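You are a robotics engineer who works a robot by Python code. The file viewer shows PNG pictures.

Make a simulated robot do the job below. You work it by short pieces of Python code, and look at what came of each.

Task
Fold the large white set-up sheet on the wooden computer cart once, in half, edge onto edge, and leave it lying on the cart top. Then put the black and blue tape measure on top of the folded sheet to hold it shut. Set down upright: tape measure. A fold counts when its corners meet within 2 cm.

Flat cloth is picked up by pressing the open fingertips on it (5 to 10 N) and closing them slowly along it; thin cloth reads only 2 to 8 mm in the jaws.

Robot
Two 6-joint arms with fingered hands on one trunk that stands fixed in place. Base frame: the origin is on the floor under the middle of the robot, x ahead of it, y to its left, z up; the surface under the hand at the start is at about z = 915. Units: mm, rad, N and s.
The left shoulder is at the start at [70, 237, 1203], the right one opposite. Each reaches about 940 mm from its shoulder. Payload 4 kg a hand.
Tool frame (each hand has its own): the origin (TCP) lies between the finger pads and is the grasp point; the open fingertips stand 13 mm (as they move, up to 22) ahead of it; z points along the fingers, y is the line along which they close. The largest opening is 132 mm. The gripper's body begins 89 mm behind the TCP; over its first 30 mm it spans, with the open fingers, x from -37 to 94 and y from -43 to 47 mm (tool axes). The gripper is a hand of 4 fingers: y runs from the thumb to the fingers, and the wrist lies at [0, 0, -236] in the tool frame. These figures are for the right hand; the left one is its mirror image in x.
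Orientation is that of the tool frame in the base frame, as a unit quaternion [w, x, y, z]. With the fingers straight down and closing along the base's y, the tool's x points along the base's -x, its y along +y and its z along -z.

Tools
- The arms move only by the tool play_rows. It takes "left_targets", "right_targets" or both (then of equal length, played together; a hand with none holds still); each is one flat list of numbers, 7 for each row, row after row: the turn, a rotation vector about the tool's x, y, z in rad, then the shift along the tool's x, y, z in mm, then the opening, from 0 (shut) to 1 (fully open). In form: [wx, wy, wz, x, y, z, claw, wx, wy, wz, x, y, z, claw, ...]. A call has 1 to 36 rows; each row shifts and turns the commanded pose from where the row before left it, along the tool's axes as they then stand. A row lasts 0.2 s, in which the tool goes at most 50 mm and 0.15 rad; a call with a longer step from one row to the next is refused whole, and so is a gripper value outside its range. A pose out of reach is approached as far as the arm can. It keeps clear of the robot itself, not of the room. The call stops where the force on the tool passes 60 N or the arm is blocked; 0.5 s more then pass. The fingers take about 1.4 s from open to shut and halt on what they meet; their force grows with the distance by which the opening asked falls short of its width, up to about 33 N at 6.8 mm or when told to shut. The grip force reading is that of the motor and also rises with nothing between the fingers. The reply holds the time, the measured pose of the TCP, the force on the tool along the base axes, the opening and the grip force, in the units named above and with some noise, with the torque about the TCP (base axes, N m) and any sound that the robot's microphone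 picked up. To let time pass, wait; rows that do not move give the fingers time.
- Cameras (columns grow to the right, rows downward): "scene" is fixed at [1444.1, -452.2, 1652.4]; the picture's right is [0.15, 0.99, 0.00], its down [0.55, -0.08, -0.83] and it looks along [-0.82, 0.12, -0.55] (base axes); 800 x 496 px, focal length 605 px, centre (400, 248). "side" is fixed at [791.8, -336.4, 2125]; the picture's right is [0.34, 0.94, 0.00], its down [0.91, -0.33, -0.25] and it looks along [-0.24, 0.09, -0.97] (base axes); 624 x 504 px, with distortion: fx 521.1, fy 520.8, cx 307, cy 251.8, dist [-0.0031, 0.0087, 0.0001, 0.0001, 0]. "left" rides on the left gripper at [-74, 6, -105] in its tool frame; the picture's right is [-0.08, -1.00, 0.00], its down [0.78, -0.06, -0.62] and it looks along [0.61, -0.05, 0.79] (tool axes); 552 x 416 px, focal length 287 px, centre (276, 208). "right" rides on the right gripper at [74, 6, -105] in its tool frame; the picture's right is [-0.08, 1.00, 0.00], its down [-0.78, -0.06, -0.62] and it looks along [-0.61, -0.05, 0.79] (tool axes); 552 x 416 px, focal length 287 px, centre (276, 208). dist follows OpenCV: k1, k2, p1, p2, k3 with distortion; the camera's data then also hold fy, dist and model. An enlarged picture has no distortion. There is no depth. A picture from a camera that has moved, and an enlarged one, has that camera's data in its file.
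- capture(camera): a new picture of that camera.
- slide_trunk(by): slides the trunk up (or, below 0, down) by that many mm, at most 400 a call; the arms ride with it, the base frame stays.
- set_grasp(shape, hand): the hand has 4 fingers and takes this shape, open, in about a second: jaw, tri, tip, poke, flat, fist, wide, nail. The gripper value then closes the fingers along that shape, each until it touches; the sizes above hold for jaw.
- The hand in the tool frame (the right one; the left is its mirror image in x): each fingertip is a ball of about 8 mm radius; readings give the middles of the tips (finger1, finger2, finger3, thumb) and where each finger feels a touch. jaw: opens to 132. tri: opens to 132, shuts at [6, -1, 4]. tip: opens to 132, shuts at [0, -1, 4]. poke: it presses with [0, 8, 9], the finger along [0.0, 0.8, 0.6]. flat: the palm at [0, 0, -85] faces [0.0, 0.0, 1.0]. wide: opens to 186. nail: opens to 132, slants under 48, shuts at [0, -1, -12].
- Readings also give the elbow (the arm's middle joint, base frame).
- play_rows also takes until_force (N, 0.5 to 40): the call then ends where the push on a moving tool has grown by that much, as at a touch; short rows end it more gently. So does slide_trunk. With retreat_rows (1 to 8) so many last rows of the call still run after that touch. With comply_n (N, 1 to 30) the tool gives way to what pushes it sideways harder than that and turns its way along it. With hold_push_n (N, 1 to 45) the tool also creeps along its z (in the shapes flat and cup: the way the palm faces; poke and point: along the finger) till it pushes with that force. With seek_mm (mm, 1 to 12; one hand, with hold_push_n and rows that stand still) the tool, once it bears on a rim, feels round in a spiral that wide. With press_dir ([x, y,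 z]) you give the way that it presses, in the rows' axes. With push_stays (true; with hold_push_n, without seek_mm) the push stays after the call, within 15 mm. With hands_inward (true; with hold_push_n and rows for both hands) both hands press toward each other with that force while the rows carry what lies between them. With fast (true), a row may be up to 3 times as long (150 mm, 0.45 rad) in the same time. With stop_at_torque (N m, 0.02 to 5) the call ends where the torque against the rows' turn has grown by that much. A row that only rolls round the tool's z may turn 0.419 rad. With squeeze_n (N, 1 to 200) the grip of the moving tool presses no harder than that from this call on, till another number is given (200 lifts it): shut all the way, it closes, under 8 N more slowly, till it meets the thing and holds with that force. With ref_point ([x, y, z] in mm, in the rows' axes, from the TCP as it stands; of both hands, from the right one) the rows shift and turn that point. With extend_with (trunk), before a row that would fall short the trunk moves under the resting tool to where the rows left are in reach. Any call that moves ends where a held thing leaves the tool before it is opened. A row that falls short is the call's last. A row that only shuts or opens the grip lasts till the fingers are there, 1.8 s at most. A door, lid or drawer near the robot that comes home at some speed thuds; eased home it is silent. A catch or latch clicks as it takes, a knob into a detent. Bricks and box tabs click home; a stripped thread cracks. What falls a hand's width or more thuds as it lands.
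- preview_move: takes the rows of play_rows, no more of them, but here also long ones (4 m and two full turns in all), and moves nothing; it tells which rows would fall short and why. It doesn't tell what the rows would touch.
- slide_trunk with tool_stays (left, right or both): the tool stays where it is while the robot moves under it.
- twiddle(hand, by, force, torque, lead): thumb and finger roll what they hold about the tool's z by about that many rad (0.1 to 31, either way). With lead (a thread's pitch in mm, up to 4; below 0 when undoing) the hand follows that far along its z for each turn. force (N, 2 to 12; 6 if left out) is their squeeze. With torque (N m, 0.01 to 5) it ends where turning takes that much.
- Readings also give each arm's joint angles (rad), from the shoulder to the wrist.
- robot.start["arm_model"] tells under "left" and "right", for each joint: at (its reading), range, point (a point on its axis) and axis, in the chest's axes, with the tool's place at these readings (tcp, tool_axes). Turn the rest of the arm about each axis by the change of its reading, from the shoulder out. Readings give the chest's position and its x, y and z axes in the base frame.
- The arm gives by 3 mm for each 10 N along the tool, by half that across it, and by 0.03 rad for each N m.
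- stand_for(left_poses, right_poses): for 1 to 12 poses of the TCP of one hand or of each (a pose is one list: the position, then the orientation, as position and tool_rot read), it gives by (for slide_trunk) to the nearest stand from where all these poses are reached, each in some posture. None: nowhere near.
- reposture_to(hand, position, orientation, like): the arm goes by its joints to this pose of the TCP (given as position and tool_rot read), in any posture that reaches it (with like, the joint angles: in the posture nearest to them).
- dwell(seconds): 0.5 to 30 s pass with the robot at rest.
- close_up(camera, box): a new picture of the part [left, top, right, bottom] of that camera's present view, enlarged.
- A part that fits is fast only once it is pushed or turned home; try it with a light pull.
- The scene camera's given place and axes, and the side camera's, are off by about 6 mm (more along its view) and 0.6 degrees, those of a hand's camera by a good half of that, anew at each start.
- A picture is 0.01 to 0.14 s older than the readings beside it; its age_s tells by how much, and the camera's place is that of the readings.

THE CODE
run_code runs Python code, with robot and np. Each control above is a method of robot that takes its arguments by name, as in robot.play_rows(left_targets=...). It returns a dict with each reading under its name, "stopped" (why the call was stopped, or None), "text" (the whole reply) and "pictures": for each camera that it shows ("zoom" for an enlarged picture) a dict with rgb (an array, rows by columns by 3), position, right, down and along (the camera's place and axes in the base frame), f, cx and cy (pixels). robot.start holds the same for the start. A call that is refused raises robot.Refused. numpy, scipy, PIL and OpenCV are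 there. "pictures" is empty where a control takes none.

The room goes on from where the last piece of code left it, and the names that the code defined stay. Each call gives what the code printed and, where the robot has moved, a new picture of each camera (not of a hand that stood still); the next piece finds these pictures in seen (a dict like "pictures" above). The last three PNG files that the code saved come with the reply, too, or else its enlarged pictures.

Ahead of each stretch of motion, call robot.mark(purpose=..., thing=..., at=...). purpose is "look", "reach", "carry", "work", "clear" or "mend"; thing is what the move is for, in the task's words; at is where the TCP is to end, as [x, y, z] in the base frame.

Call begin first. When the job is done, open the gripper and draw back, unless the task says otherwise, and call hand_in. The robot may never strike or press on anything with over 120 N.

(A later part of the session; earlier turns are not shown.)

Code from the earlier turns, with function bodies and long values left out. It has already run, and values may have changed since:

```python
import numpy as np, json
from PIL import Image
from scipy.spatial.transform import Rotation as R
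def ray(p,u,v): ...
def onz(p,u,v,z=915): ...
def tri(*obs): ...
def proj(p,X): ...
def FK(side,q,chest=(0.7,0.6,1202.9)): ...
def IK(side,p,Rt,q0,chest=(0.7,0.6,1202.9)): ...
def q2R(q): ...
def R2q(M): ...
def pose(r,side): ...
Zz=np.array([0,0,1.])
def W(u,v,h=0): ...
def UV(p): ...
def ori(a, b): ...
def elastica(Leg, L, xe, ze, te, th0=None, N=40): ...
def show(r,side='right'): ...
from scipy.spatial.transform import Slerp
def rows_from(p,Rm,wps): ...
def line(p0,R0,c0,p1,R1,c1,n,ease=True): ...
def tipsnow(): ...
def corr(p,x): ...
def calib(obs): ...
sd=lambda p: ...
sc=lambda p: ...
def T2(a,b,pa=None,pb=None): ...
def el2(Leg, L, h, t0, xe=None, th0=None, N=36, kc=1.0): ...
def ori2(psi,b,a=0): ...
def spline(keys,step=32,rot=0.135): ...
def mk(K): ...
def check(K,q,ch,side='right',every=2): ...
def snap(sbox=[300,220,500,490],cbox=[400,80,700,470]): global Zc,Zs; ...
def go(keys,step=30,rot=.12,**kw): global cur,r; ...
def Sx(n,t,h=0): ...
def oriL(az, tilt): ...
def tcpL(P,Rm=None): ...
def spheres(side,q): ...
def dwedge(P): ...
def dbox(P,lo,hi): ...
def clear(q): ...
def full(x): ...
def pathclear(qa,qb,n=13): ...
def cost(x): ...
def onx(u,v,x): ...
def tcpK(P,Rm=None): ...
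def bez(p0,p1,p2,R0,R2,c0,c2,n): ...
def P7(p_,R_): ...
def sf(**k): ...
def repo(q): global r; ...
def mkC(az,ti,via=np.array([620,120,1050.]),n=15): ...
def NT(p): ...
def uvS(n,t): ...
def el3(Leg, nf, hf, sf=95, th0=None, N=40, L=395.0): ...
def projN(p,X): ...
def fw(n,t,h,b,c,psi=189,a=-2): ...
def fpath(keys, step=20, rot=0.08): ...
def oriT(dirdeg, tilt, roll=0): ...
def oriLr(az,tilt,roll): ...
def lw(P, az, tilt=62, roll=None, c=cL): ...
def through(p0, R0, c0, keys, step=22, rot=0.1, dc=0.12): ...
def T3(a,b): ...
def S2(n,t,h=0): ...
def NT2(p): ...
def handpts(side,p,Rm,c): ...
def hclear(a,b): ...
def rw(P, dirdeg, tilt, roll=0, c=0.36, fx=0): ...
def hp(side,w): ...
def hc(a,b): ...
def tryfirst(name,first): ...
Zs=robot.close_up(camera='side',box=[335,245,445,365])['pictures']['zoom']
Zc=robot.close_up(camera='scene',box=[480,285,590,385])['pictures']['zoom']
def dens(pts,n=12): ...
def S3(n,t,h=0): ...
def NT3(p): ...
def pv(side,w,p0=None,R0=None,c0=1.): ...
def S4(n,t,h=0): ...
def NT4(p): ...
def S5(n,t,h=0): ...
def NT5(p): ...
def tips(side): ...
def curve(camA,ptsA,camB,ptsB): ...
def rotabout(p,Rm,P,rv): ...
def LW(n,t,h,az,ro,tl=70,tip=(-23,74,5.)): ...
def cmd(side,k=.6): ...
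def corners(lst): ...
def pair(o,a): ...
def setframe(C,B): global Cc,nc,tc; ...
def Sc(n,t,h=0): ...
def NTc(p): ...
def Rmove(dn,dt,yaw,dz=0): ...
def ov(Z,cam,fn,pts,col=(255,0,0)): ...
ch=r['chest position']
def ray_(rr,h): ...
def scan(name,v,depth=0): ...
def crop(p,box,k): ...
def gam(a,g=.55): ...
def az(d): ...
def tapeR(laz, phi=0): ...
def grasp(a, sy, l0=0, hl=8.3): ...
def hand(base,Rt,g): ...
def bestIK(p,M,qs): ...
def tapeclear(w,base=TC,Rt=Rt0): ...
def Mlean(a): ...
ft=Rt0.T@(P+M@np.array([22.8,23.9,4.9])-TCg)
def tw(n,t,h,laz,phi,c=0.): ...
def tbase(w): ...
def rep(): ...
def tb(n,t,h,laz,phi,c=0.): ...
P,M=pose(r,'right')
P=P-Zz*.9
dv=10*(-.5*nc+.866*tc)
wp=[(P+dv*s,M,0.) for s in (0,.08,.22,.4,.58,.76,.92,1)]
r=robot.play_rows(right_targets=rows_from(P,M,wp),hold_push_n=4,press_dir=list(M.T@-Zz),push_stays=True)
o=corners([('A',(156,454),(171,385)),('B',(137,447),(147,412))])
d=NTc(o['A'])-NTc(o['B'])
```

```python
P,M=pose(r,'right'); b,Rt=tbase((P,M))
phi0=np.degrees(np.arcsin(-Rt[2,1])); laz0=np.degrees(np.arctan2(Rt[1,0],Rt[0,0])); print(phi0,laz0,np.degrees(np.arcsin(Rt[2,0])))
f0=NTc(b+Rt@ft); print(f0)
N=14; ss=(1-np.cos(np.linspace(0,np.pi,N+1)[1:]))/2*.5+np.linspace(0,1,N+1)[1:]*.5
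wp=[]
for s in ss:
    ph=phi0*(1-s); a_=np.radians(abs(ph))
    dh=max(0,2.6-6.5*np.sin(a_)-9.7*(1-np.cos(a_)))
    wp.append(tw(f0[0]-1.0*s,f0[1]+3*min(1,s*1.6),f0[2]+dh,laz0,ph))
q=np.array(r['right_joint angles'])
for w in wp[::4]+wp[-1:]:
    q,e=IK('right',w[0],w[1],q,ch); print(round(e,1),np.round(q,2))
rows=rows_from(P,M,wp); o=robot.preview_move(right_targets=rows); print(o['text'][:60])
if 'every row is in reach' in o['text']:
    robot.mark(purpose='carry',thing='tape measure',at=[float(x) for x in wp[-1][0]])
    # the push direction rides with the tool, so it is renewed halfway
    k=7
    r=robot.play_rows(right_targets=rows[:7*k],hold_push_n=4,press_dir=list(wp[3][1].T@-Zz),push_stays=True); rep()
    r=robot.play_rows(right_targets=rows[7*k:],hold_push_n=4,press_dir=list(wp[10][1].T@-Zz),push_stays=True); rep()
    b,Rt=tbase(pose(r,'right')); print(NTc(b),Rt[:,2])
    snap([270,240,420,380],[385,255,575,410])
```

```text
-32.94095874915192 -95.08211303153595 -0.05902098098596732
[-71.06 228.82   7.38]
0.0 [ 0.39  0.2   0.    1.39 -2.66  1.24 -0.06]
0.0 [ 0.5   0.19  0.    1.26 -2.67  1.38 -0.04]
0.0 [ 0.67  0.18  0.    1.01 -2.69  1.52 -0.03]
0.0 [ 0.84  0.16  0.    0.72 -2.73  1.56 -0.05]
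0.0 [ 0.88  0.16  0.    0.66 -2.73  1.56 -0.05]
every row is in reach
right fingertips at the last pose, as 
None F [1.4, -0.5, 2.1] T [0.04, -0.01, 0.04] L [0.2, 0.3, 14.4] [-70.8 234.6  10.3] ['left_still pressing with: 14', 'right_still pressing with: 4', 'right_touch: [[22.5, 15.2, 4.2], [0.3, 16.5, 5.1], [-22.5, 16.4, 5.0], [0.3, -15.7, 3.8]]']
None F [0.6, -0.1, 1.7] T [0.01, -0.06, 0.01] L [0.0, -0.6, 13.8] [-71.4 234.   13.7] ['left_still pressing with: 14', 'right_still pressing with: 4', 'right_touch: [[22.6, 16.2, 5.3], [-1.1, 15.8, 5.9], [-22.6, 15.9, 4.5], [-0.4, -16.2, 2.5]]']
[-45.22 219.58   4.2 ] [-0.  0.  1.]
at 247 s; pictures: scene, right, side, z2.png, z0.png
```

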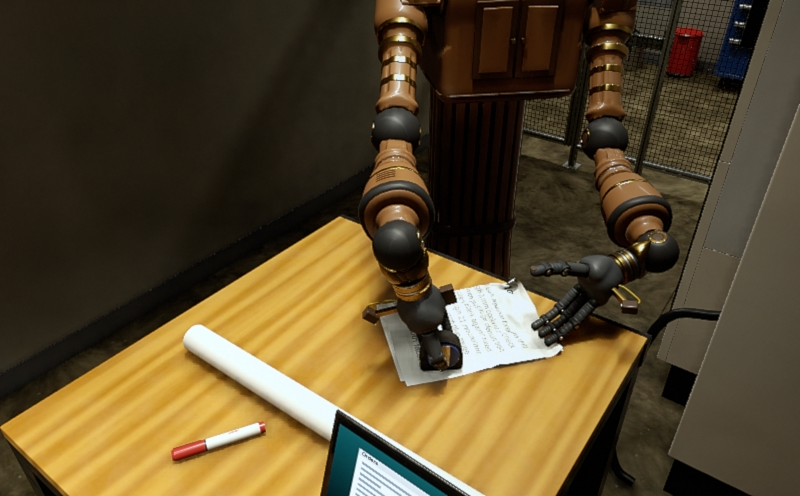

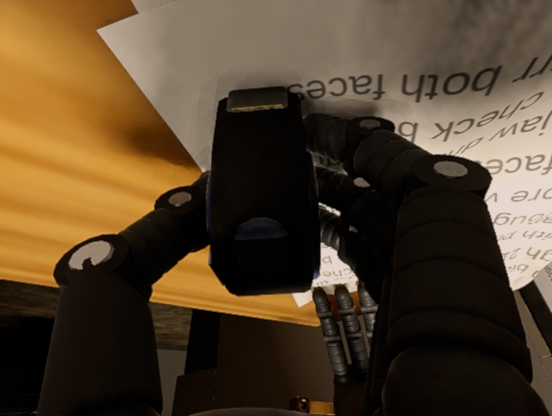

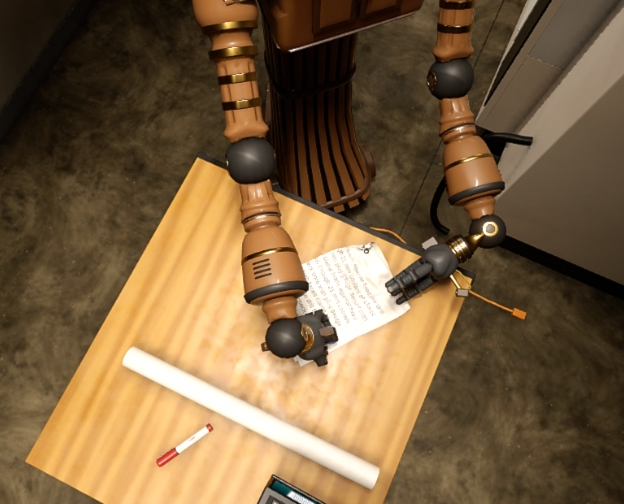

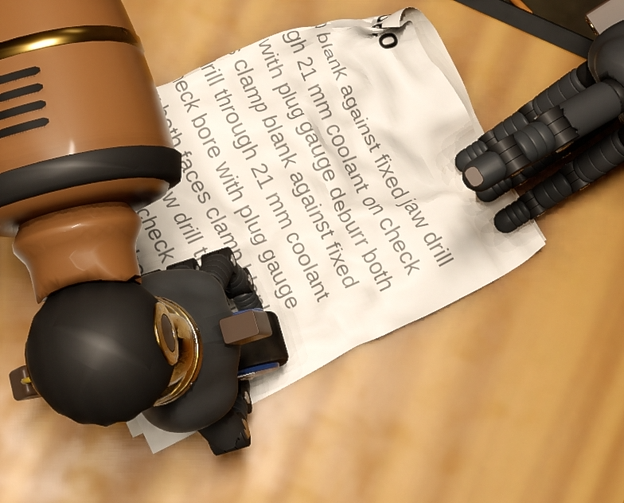

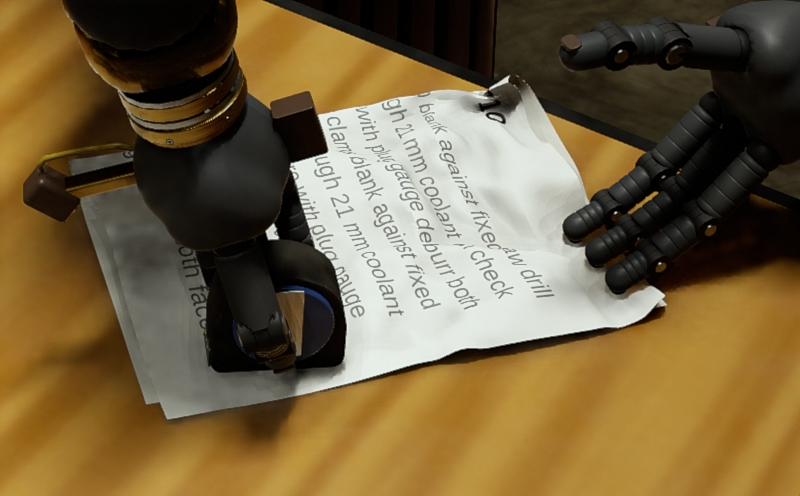

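```python
snap([285,335,335,378],[385,355,445,398])
```

```text
at 247 s; pictures: z2.png, z0.png
```

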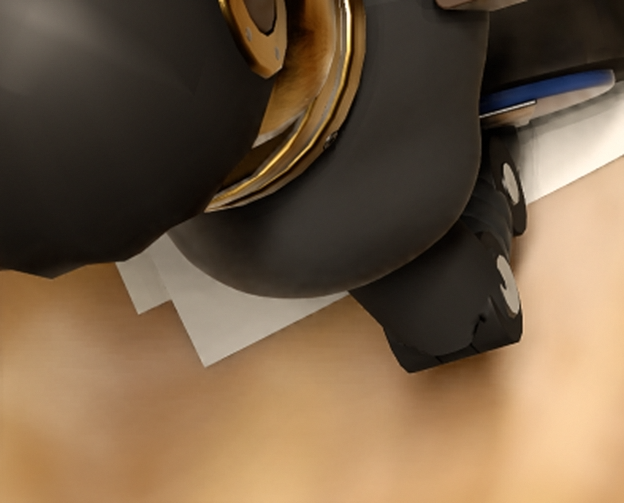

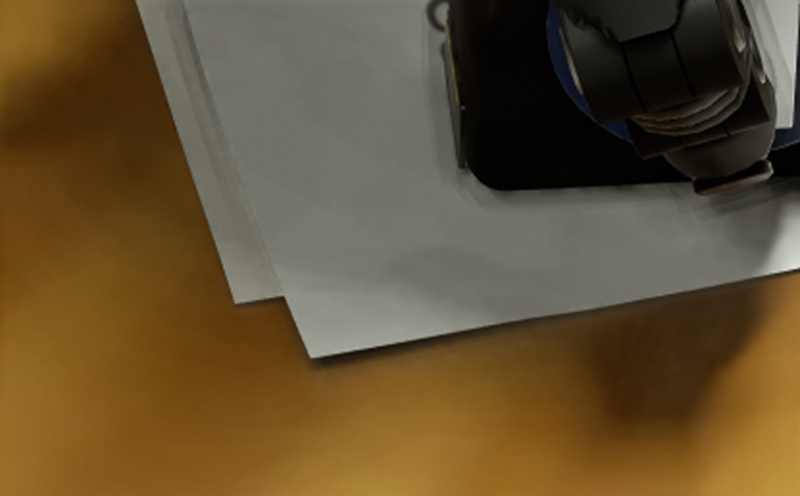

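```python
o=corners([('A',(207,367),(311,359)),('B',(138,315),(235,304))]); d=NTc(o['A'])-NTc(o['B']); print(d,np.linalg.norm(d))
snap([330,240,430,330],[470,270,580,375])
```

```text
A [-16.  293.1   2.1] 0.2
B [-31.4 299.3   0.4] 0.1
[15.43 -6.21  1.74] 16.72520666299453
at 247 s; pictures: z2.png, z0.png
```

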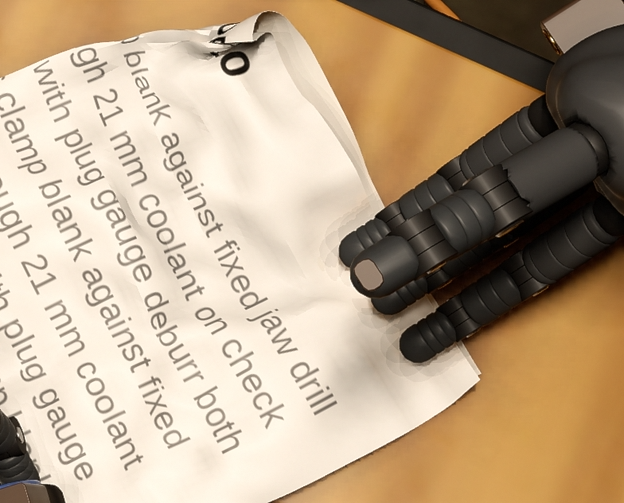

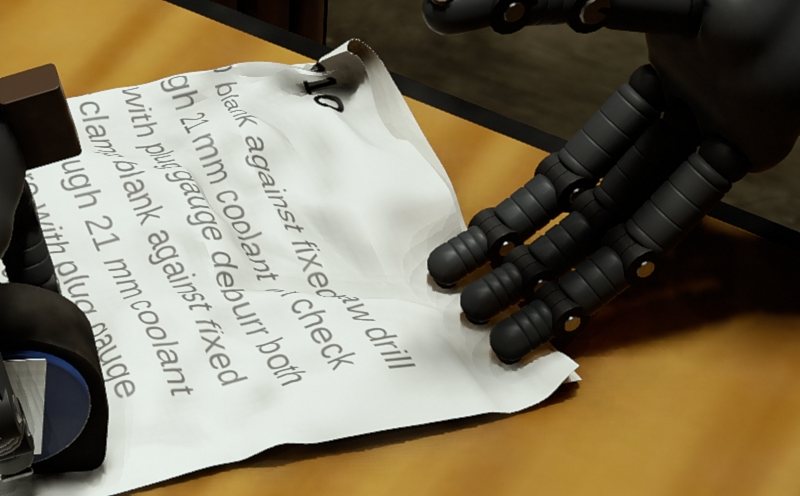

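```python
P,M=cmd('left'); Pm,_=pose(r,'left')
keys=[(Pm+np.array([0,0,4]),M,1.),(Pm+np.array([-2,10,26]),M,1.),(Pm+np.array([-6,48,44]),M,1.)]
wp=through(P,M,1.,keys,step=12)
rows=rows_from(P,M,wp); o=robot.preview_move(left_targets=rows); print(o['text'][:40])
if 'every row is in reach' in o['text']:
    robot.mark(purpose='clear',thing='set-up sheet',at=[float(x) for x in wp[-1][0]])
    r=robot.play_rows(left_targets=rows); rep(); print(tips('left'))
    snap([285,335,335,378],[385,355,445,398]); ZsA,ZcA=Zs,Zc
    snap([375,275,430,325],[520,325,580,372])
    Image.fromarray(np.hstack([np.array(Image.fromarray(ZsA['rgb']).crop((0,0,400,496))),ZcA['rgb'][:,:400]])).save('z1.png')
```

```text
every row is in reach
left fingertips at
None F [-1.3, 0.7, 0.8] T [-0.01, -0.03, -0.03] L [-0.1, 0.4, 0.1] [-69.4 235.4  12.5] ['right_still pressing with: 4', 'right_touch: [[22.9, 16.4, 5.9], [-0.2, 16.2, 4.6], [-22.8, 15.0, 5.3], [-1.0, -15.7, 3.6]]']
[array([-21.4, -30.7,  51.4]), array([-44.3, -31. ,  53.4]), array([-67.1, -30.7,  53.3]), array([-43.6,   4. , 198.8])]
at 249 s; pictures: scene, left, side, z2.png, z0.png, z1.png
```

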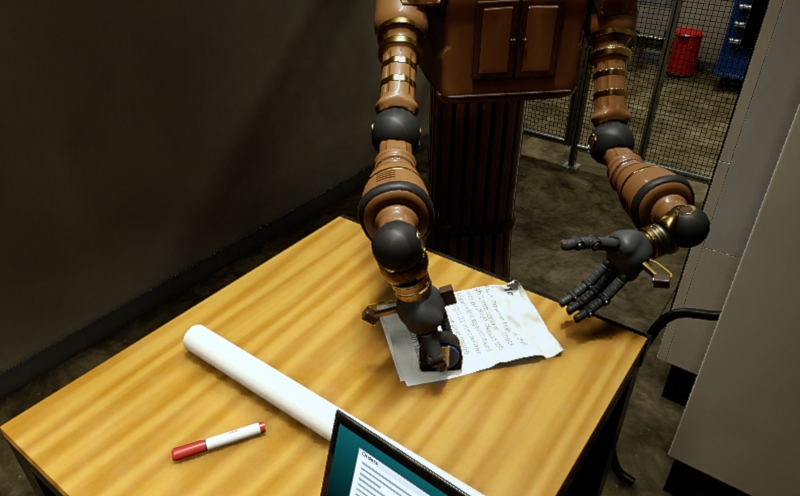

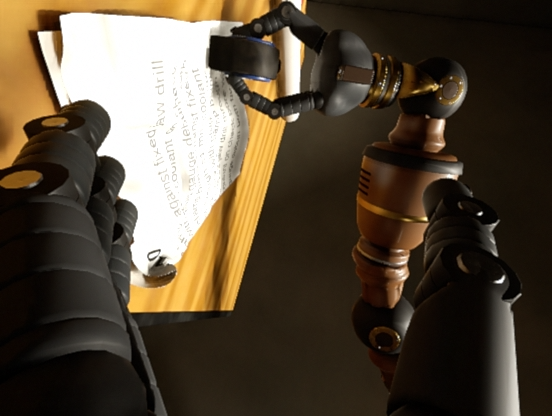

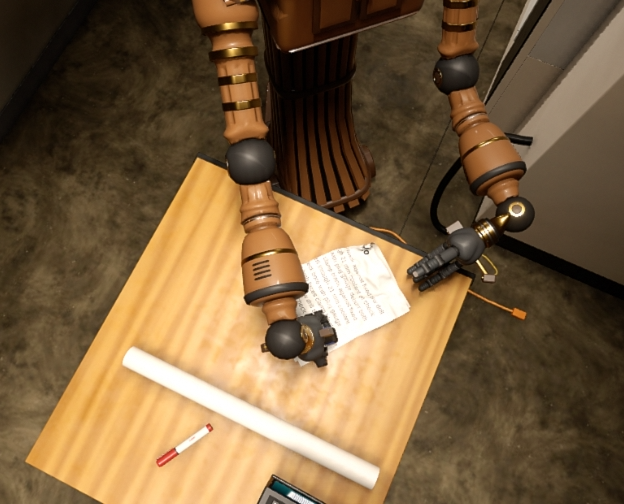

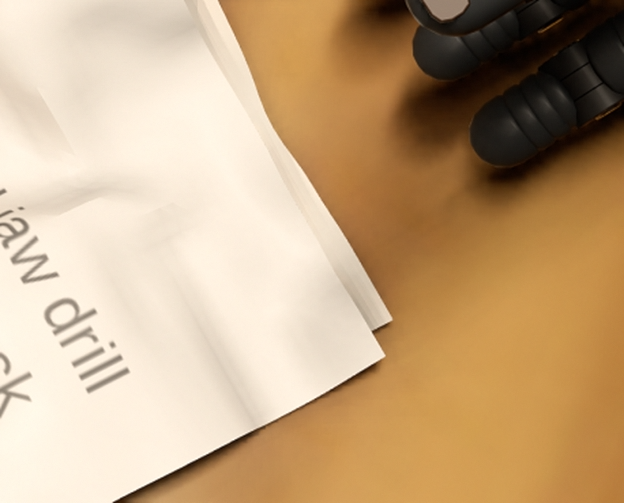

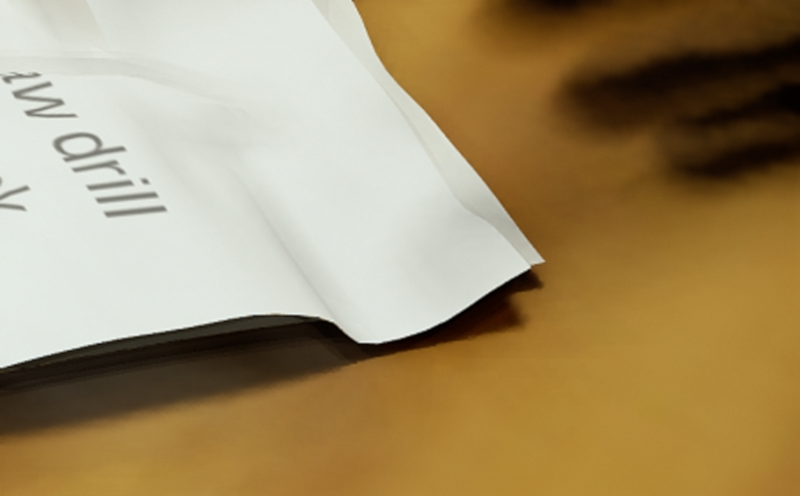

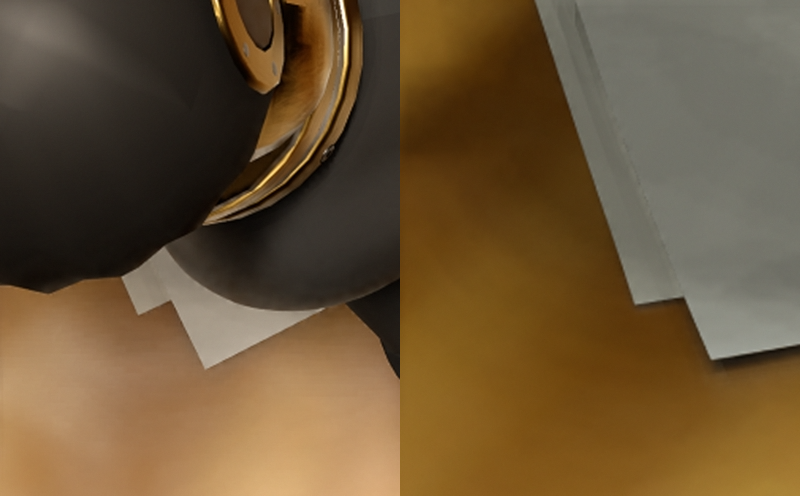

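```python
o2=corners([('D',(385,356),(531,268)),('C',(392,321),(544,262))]); d=NTc(o2['D'])-NTc(o2['C']); print(d,np.linalg.norm(d))
P,M=pose(r,'right'); bT,RtT=tbase((P,M))
Mend=R.from_rotvec(-az(-95)*np.radians(-14)).as_matrix()@M
wp0=[(P,M,.27),(P+Zz*.5,M,.35),(P+Zz*3,M,.45)]
keys=[(P+Zz*45,M,.55),(P+Zz*92+np.array([-4,-10,0]),M,.55),(np.array([620,-335,1062]),Slerp([0,1],R.from_matrix([M,Mend]))(.5).as_matrix(),.55),(np.array([490,-400,1075]),Mend,.55)]
wp=wp0+through(wp0[-1][0],M,.45,keys,step=30)
q=np.array(r['right_joint angles']); ok=True
for w in wp:
    q,e=IK('right',w[0],w[1],q,ch); print(np.round(w[0]),round(w[2],2),round(e,1),np.round(q[[1,3,4,5]],2),tapeclear(w,bT,RtT)); ok&=e<.5
rows=rows_from(P,M,wp); o=robot.preview_move(right_targets=rows); print(o['text'][:60])
```

```text
D [ 5.1 12.4 11.9] 0.5
C [-1.   4.9  5.5] 0.5
[6.1  7.49 6.32] 11.544171276662633
[ 702. -273.  939.] 0.27 0.0 [ 0.16  0.64 -2.73  1.56] -3.7
[ 702. -273.  940.] 0.35 0.0 [ 0.16  0.64 -2.73  1.56] 1.6
[ 702. -273.  942.] 0.45 0.0 [ 0.17  0.65 -2.73  1.57] 8.2
[ 702. -273.  954.] 0.48 0.0 [ 0.17  0.7  -2.73  1.6 ] 10.0
[ 702. -273.  982.] 0.55 0.0 [ 0.17  0.79 -2.72  1.68] 14.4
[ 701. -277. 1013.] 0.55 0.0 [ 0.18  0.87 -2.71  1.76] 17.4
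[ 697. -285. 1034.] 0.55 0.0 [ 0.2   0.95 -2.69  1.82] 32.0
[ 681. -298. 1046.] 0.55 0.0 [ 0.25  1.11 -2.64  1.87] 41.9
[ 654. -315. 1055.] 0.55 0.0 [ 0.31  1.28 -2.56  1.91] 52.0
[ 626. -331. 1061.] 0.55 0.0 [ 0.38  1.44 -2.46  1.92] 64.0
[ 602. -345. 1065.] 0.55 0.0 [ 0.46  1.55 -2.37  1.91] 79.6
[ 578. -358. 1069.] 0.55 0.0 [ 0.55  1.65 -2.27  1.88] 99.8
[ 553. -371. 1072.] 0.55 0.0 [ 0.66  1.75 -2.16  1.81] 122.8
[ 527. -384. 1074.] 0.55 0.0 [ 0.79  1.84 -2.04  1.71] 147.2
[ 501. -395. 1075.] 0.55 0.0 [ 0.97  1.92 -1.91  1.54] 172.7
[ 490. -400. 1075.] 0.55 0.0 [ 1.07  1.95 -1.85  1.44] 183.3
every row is in reach
right fingertips at the last pose, as
at 249 s; pictures: scene, side
```

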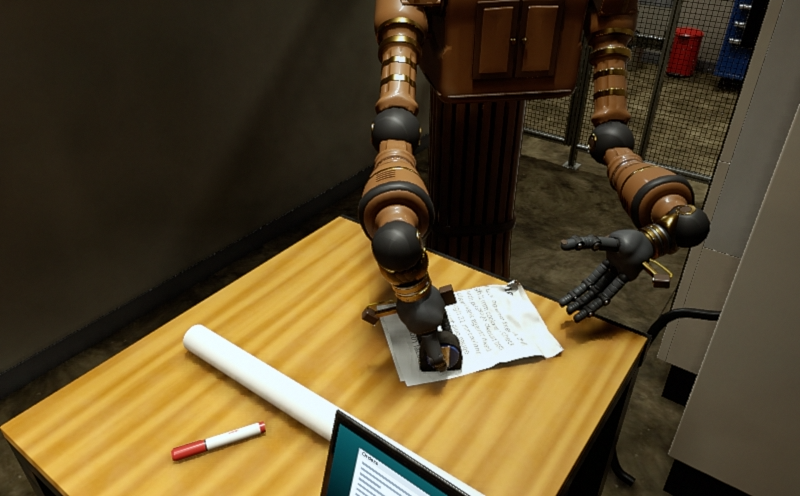

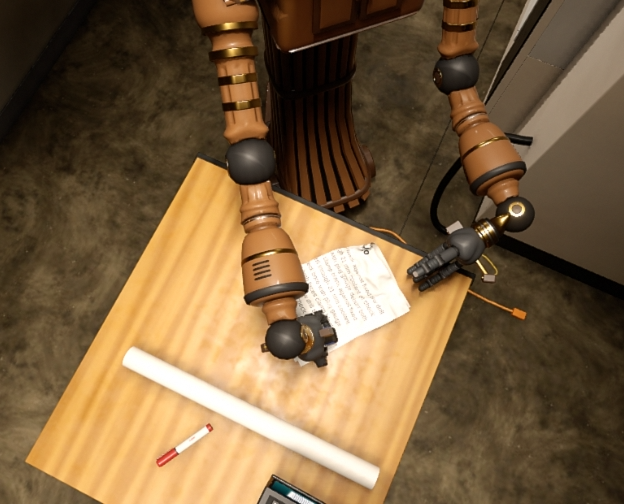

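```python
robot.mark(purpose='clear',thing='tape measure',at=[490.,-400.,1075.])
r=robot.play_rows(right_targets=rows[:21]); rep(); print(r['right_finger_gap'])
snap([285,335,335,378],[385,355,445,398])
```

```text
None F [-0.2, 0.1, 0.4] T [0.01, -0.01, -0.01] L [0.8, 0.5, -0.2] [-83.5 230.7  13.4] []
58.1
at 250 s; pictures: scene, right, side, z2.png, z0.png
```

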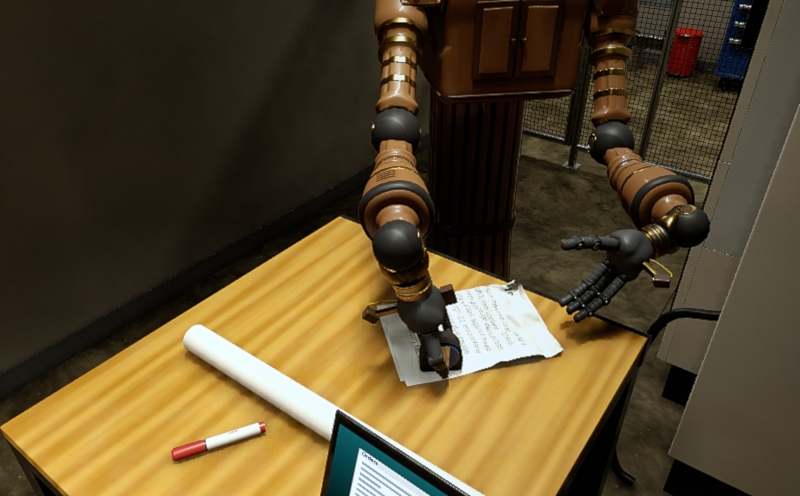

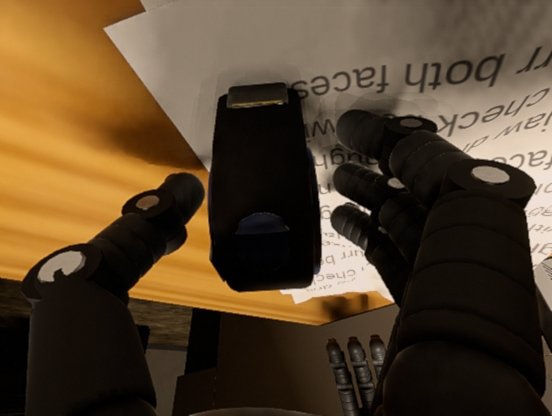

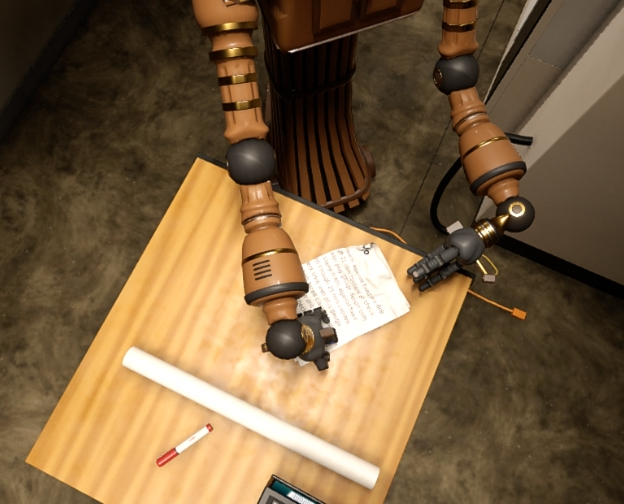

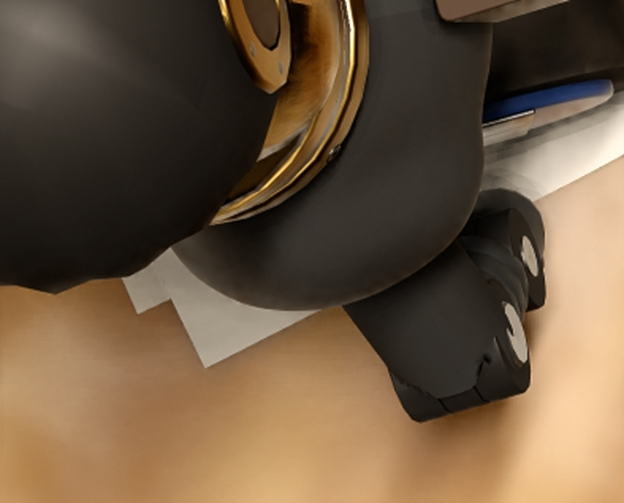

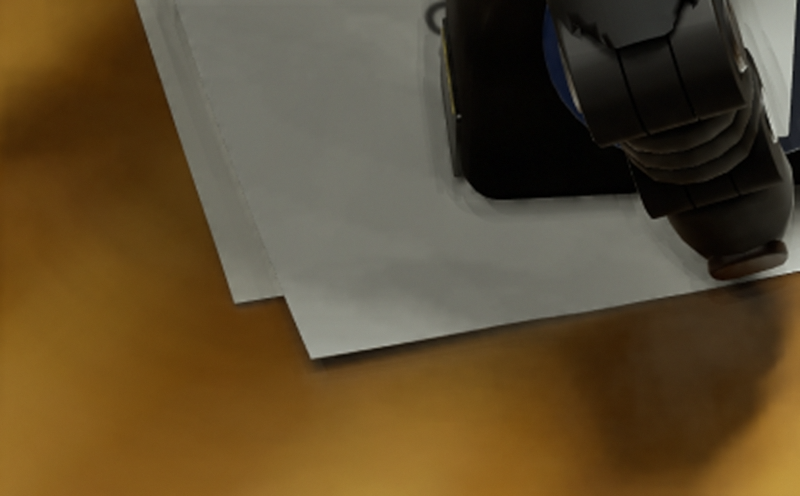

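```python
P,M=pose(r,'right'); Tt=az(-5)
keys=[(P+Zz*14+Tt*2,M,.56),(P+Zz*48+Tt*2.5,M,.62),(P+Zz*92+np.array([-2,-10,0]),M,.7),(np.array([620,-335,1064]),Slerp([0,1],R.from_matrix([M,Mend]))(.5).as_matrix(),.85),(np.array([500,-395,1075]),Mend,1.)]
wpR=through(P,M,.45,keys,step=28,dc=.08)
PL,ML=pose(r,'left'); wE=(PL+np.array([-70,85,70]),ML,1.)
wpL=through(PL,ML,1.,[wE],step=12); wpL=wpL+[wpL[-1]]*(len(wpR)-len(wpL))
q=np.array(r['right_joint angles']); ql=np.array(r['left_joint angles']); ok=len(wpL)==len(wpR)
for w,wl in zip(wpR,wpL):
    q,e=IK('right',w[0],w[1],q,ch); ql,el=IK('left',wl[0],wl[1],ql,ch); cl=clear(ql); tcr=tapeclear(w,bT,RtT)
    print(round(e,1),tcr,'|',round(el,1),np.round(cl)); ok&=(e<.5 and el<.5 and tcr>5 and cl[0]>80 and cl[1]>60)
rR,rL=rows_from(P,M,wpR),rows_from(PL,ML,wpL); o=robot.preview_move(right_targets=rR,left_targets=rL); print(o['text'][:60])
if ok and 'every row is in reach' in o['text']:
    robot.mark(purpose='clear',thing='tape measure',at=[500.,-395.,1075.])
    r=robot.play_rows(right_targets=rR,left_targets=rL); rep()
    snap([250,235,420,380],[365,255,575,410])
```

```text
0.0 9.5 | 0.0 [241. 119.  26.]
0.0 13.4 | 0.0 [235. 114.  33.]
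0.0 16.1 | 0.0 [228. 109.  39.]
0.0 21.4 | 0.0 [222. 105.  46.]
0.0 37.7 | 0.0 [215. 101.  52.]
0.0 47.5 | 0.0 [208.  98.  59.]
0.0 53.1 | 0.0 [202.  96.  65.]
0.0 64.6 | 0.0 [195.  94.  71.]
0.0 76.1 | 0.0 [188.  94.  78.]
0.0 90.2 | 0.0 [181.  94.  86.]
0.0 108.0 | 0.0 [174.  95.  94.]
0.0 128.2 | 0.0 [171.  95.  98.]
0.0 149.9 | 0.0 [171.  95.  98.]
0.0 159.1 | 0.0 [171.  95.  98.]
every row is in reach
left fingertips at the last pose, as n
None F [0.1, 1.2, 0.8] T [0.01, -0.03, -0.02] L [0.1, -0.1, -0.1] [-341.   302.1  130.4] []
at 254 s; pictures: scene, right, left, side, z2.png, z0.png
```

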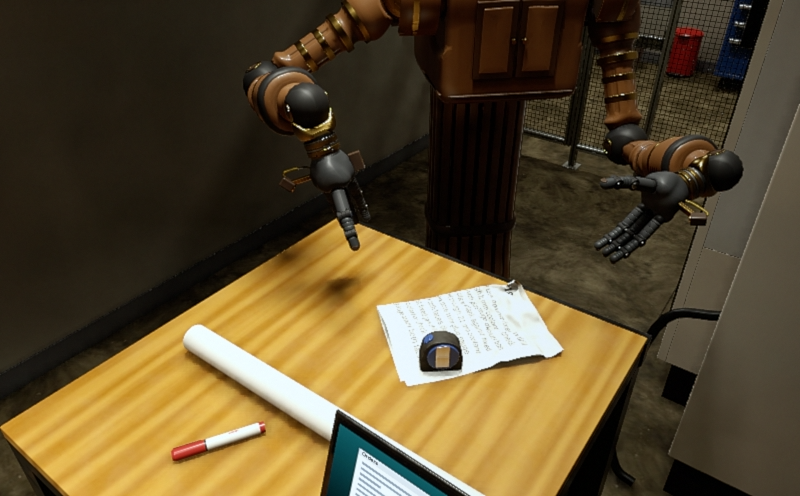

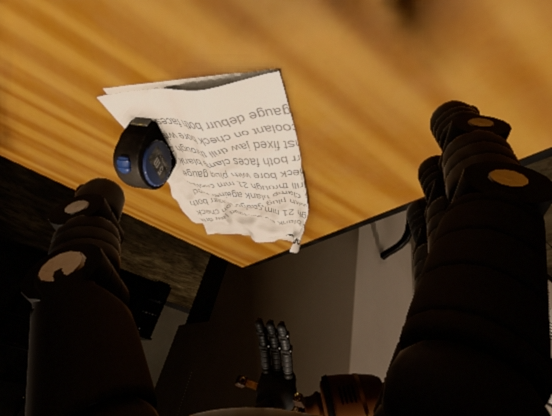

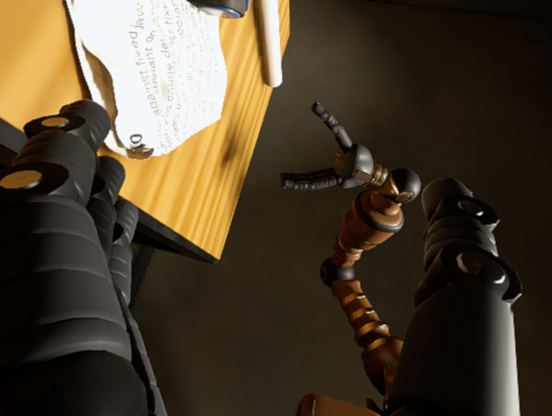

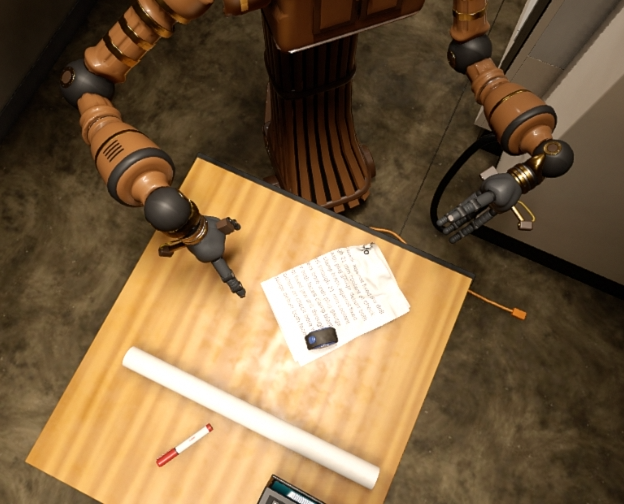

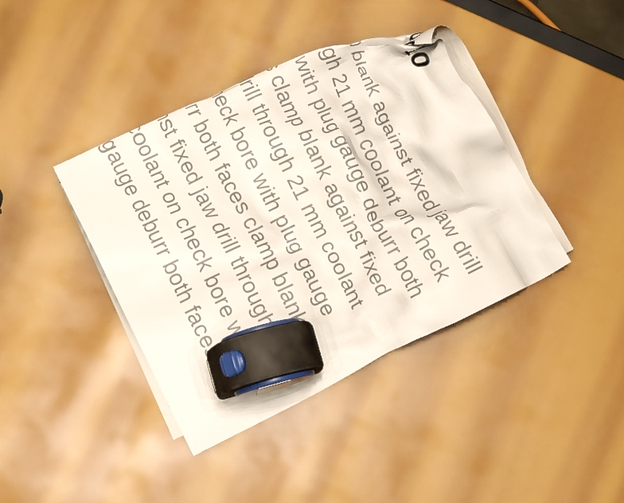

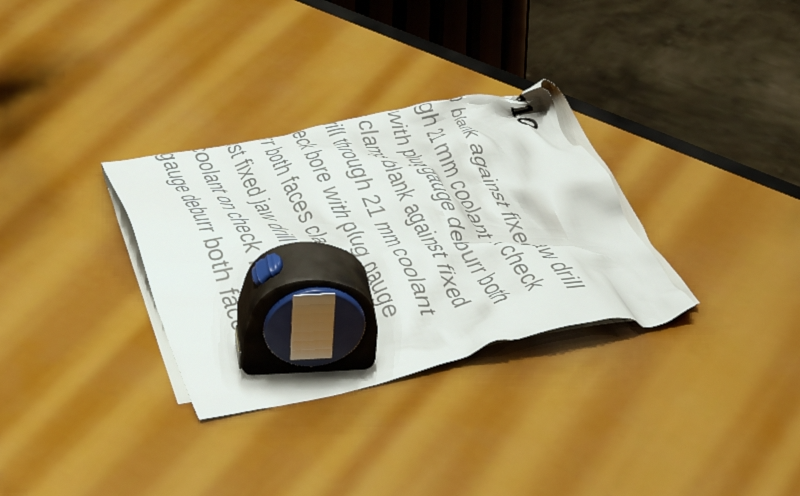

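```python
r=robot.dwell(seconds=6)
snap([285,335,335,378],[385,355,445,398]); ZsA,ZcA=Zs,Zc
snap([375,275,430,325],[520,325,580,372]); ZsD,ZcD=Zs,Zc
Image.fromarray(np.hstack([ZsA['rgb'][:496,:400],ZcA['rgb'][:,:400]])).save('z1.png')
```

```text
at 260 s; pictures: scene, side, z2.png, z0.png, z1.png
```

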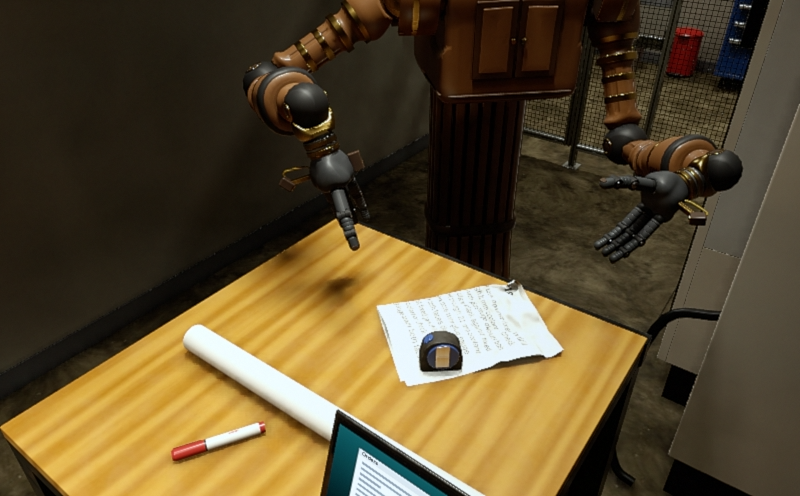

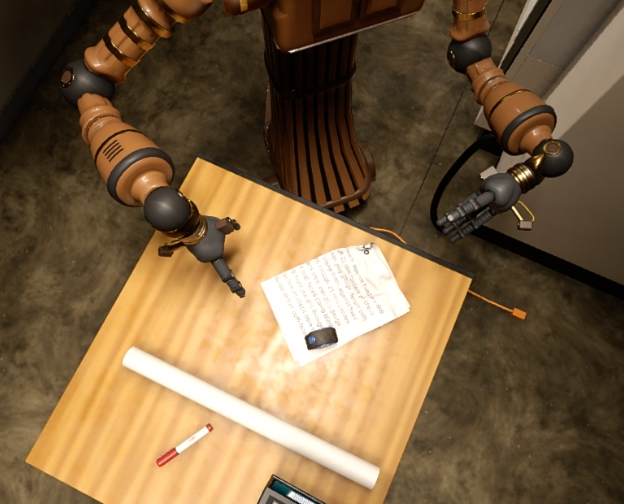

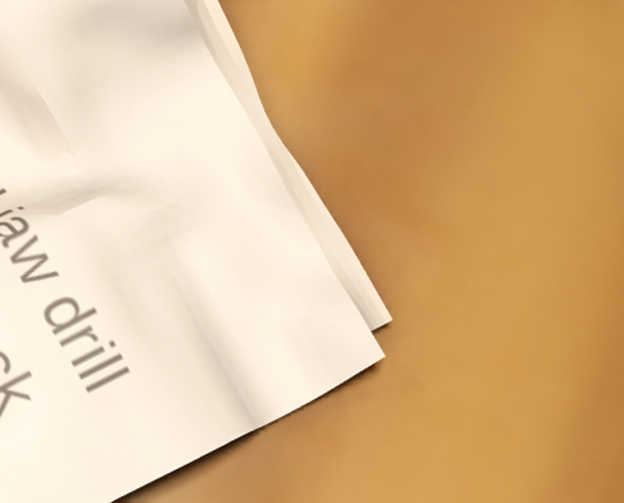

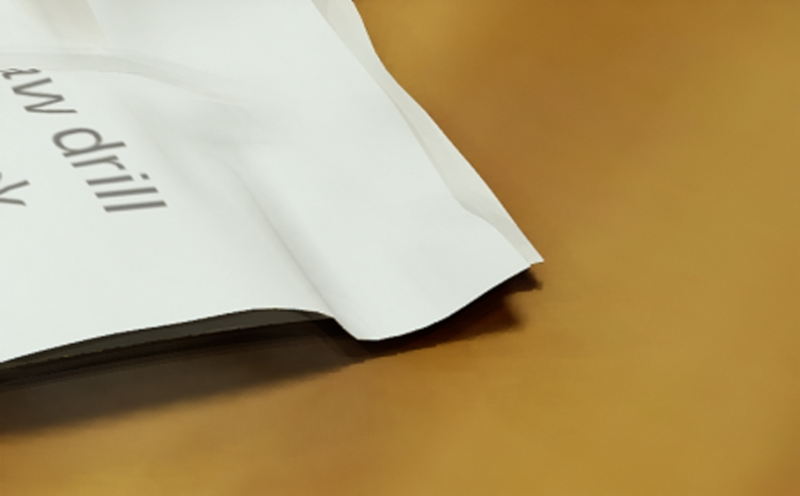

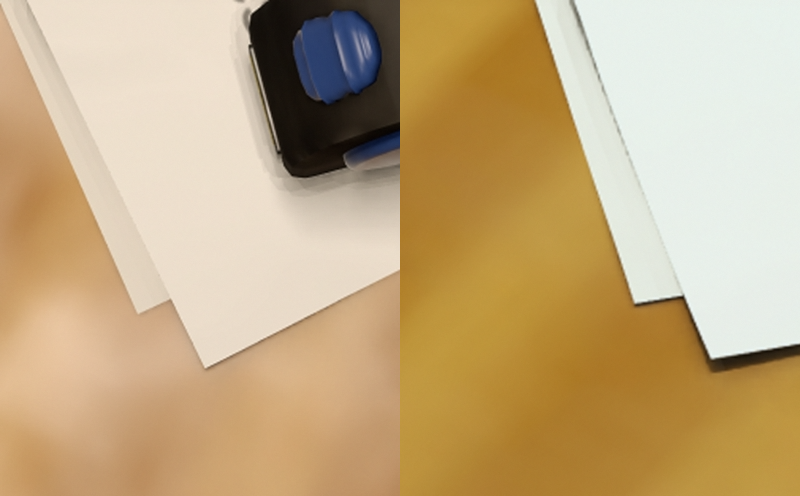

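```python
Zs,Zc=ZsA,ZcA; o=corners([('A',(206,368),(311,360)),('B',(138,314),(234,304))]); print('far',np.linalg.norm(o['A']-o['B']))
Zs,Zc=ZsD,ZcD; o2=corners([('D',(385,356),(530,267)),('C',(392,321),(543,261))]); print('near',np.linalg.norm(o2['D']-o2['C']))
print('sheet corners uv',[np.round(UV(x)) for x in (o['A'],o['B'],o2['D'],Sc(-190,10,30),Sc(-222,282,10))])
a=robot.start['pictures']['side']['rgb']; b=seen['side']['rgb']
Image.fromarray(np.hstack([a,b])).save('z2.png')
a=robot.start['pictures']['scene']['rgb']; b=seen['scene']['rgb']
Image.fromarray(np.vstack([a[180:],b[180:]])).save('z0.png')
print(r['left_finger_gap'],r['right_finger_gap'])
```

```text
A [-15.9 293.3   2.1] 0.1
B [-31.6 299.3   0.2] 0.0
far 16.966053051710716
D [ 5.1 12.5 12.1] 0.5
C [-1.   5.1  5.8] 0.5
near 11.539789291885791
sheet corners uv [array([251., 201.,   2.]), array([235., 197.,   0.]), array([429., -17.,  12.]), array([ 270., -131.,   30.]), array([88., 74., 10.])]
132.0 131.5
at 260 s; pictures: z2.png, z0.png
```

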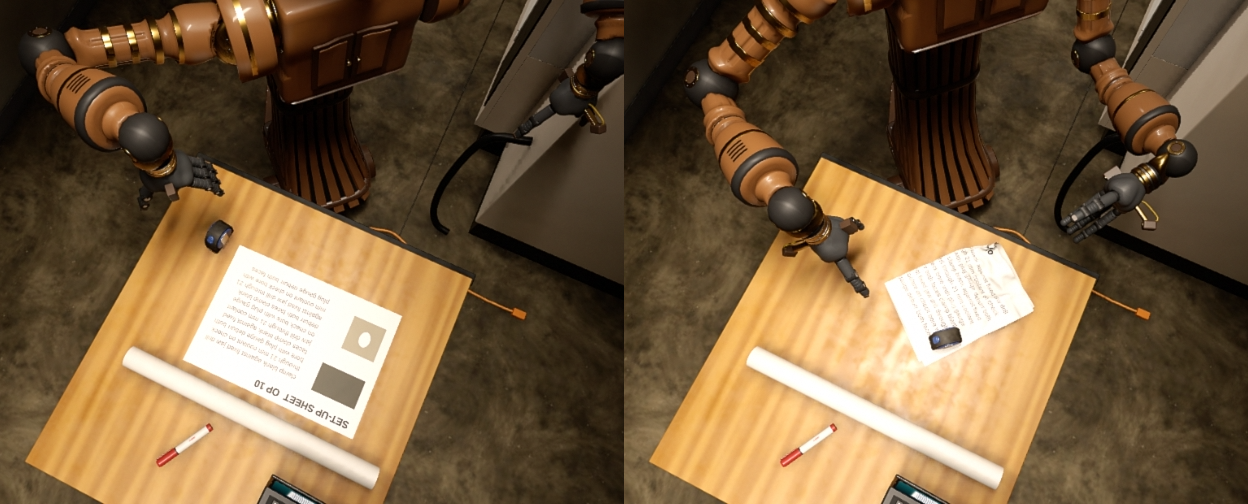

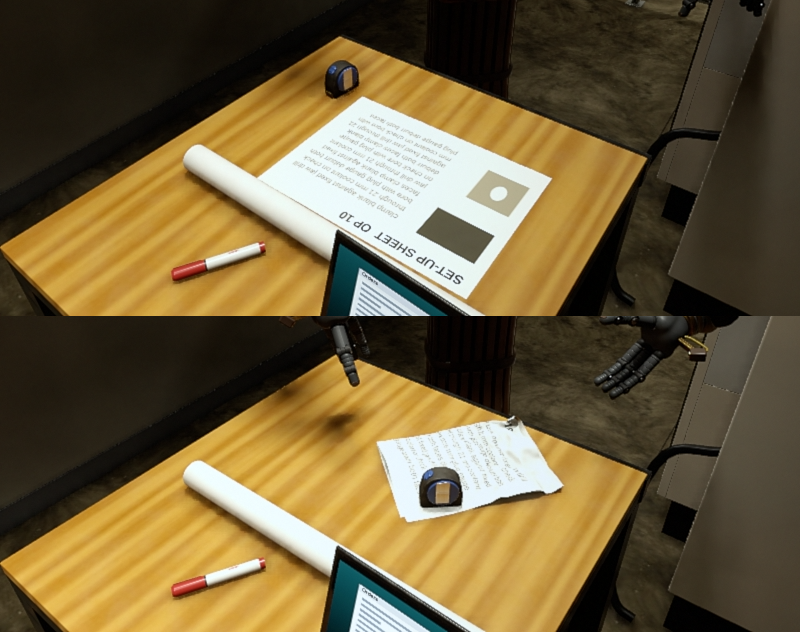

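Request:
hand_in()

```text
Handed in.
```

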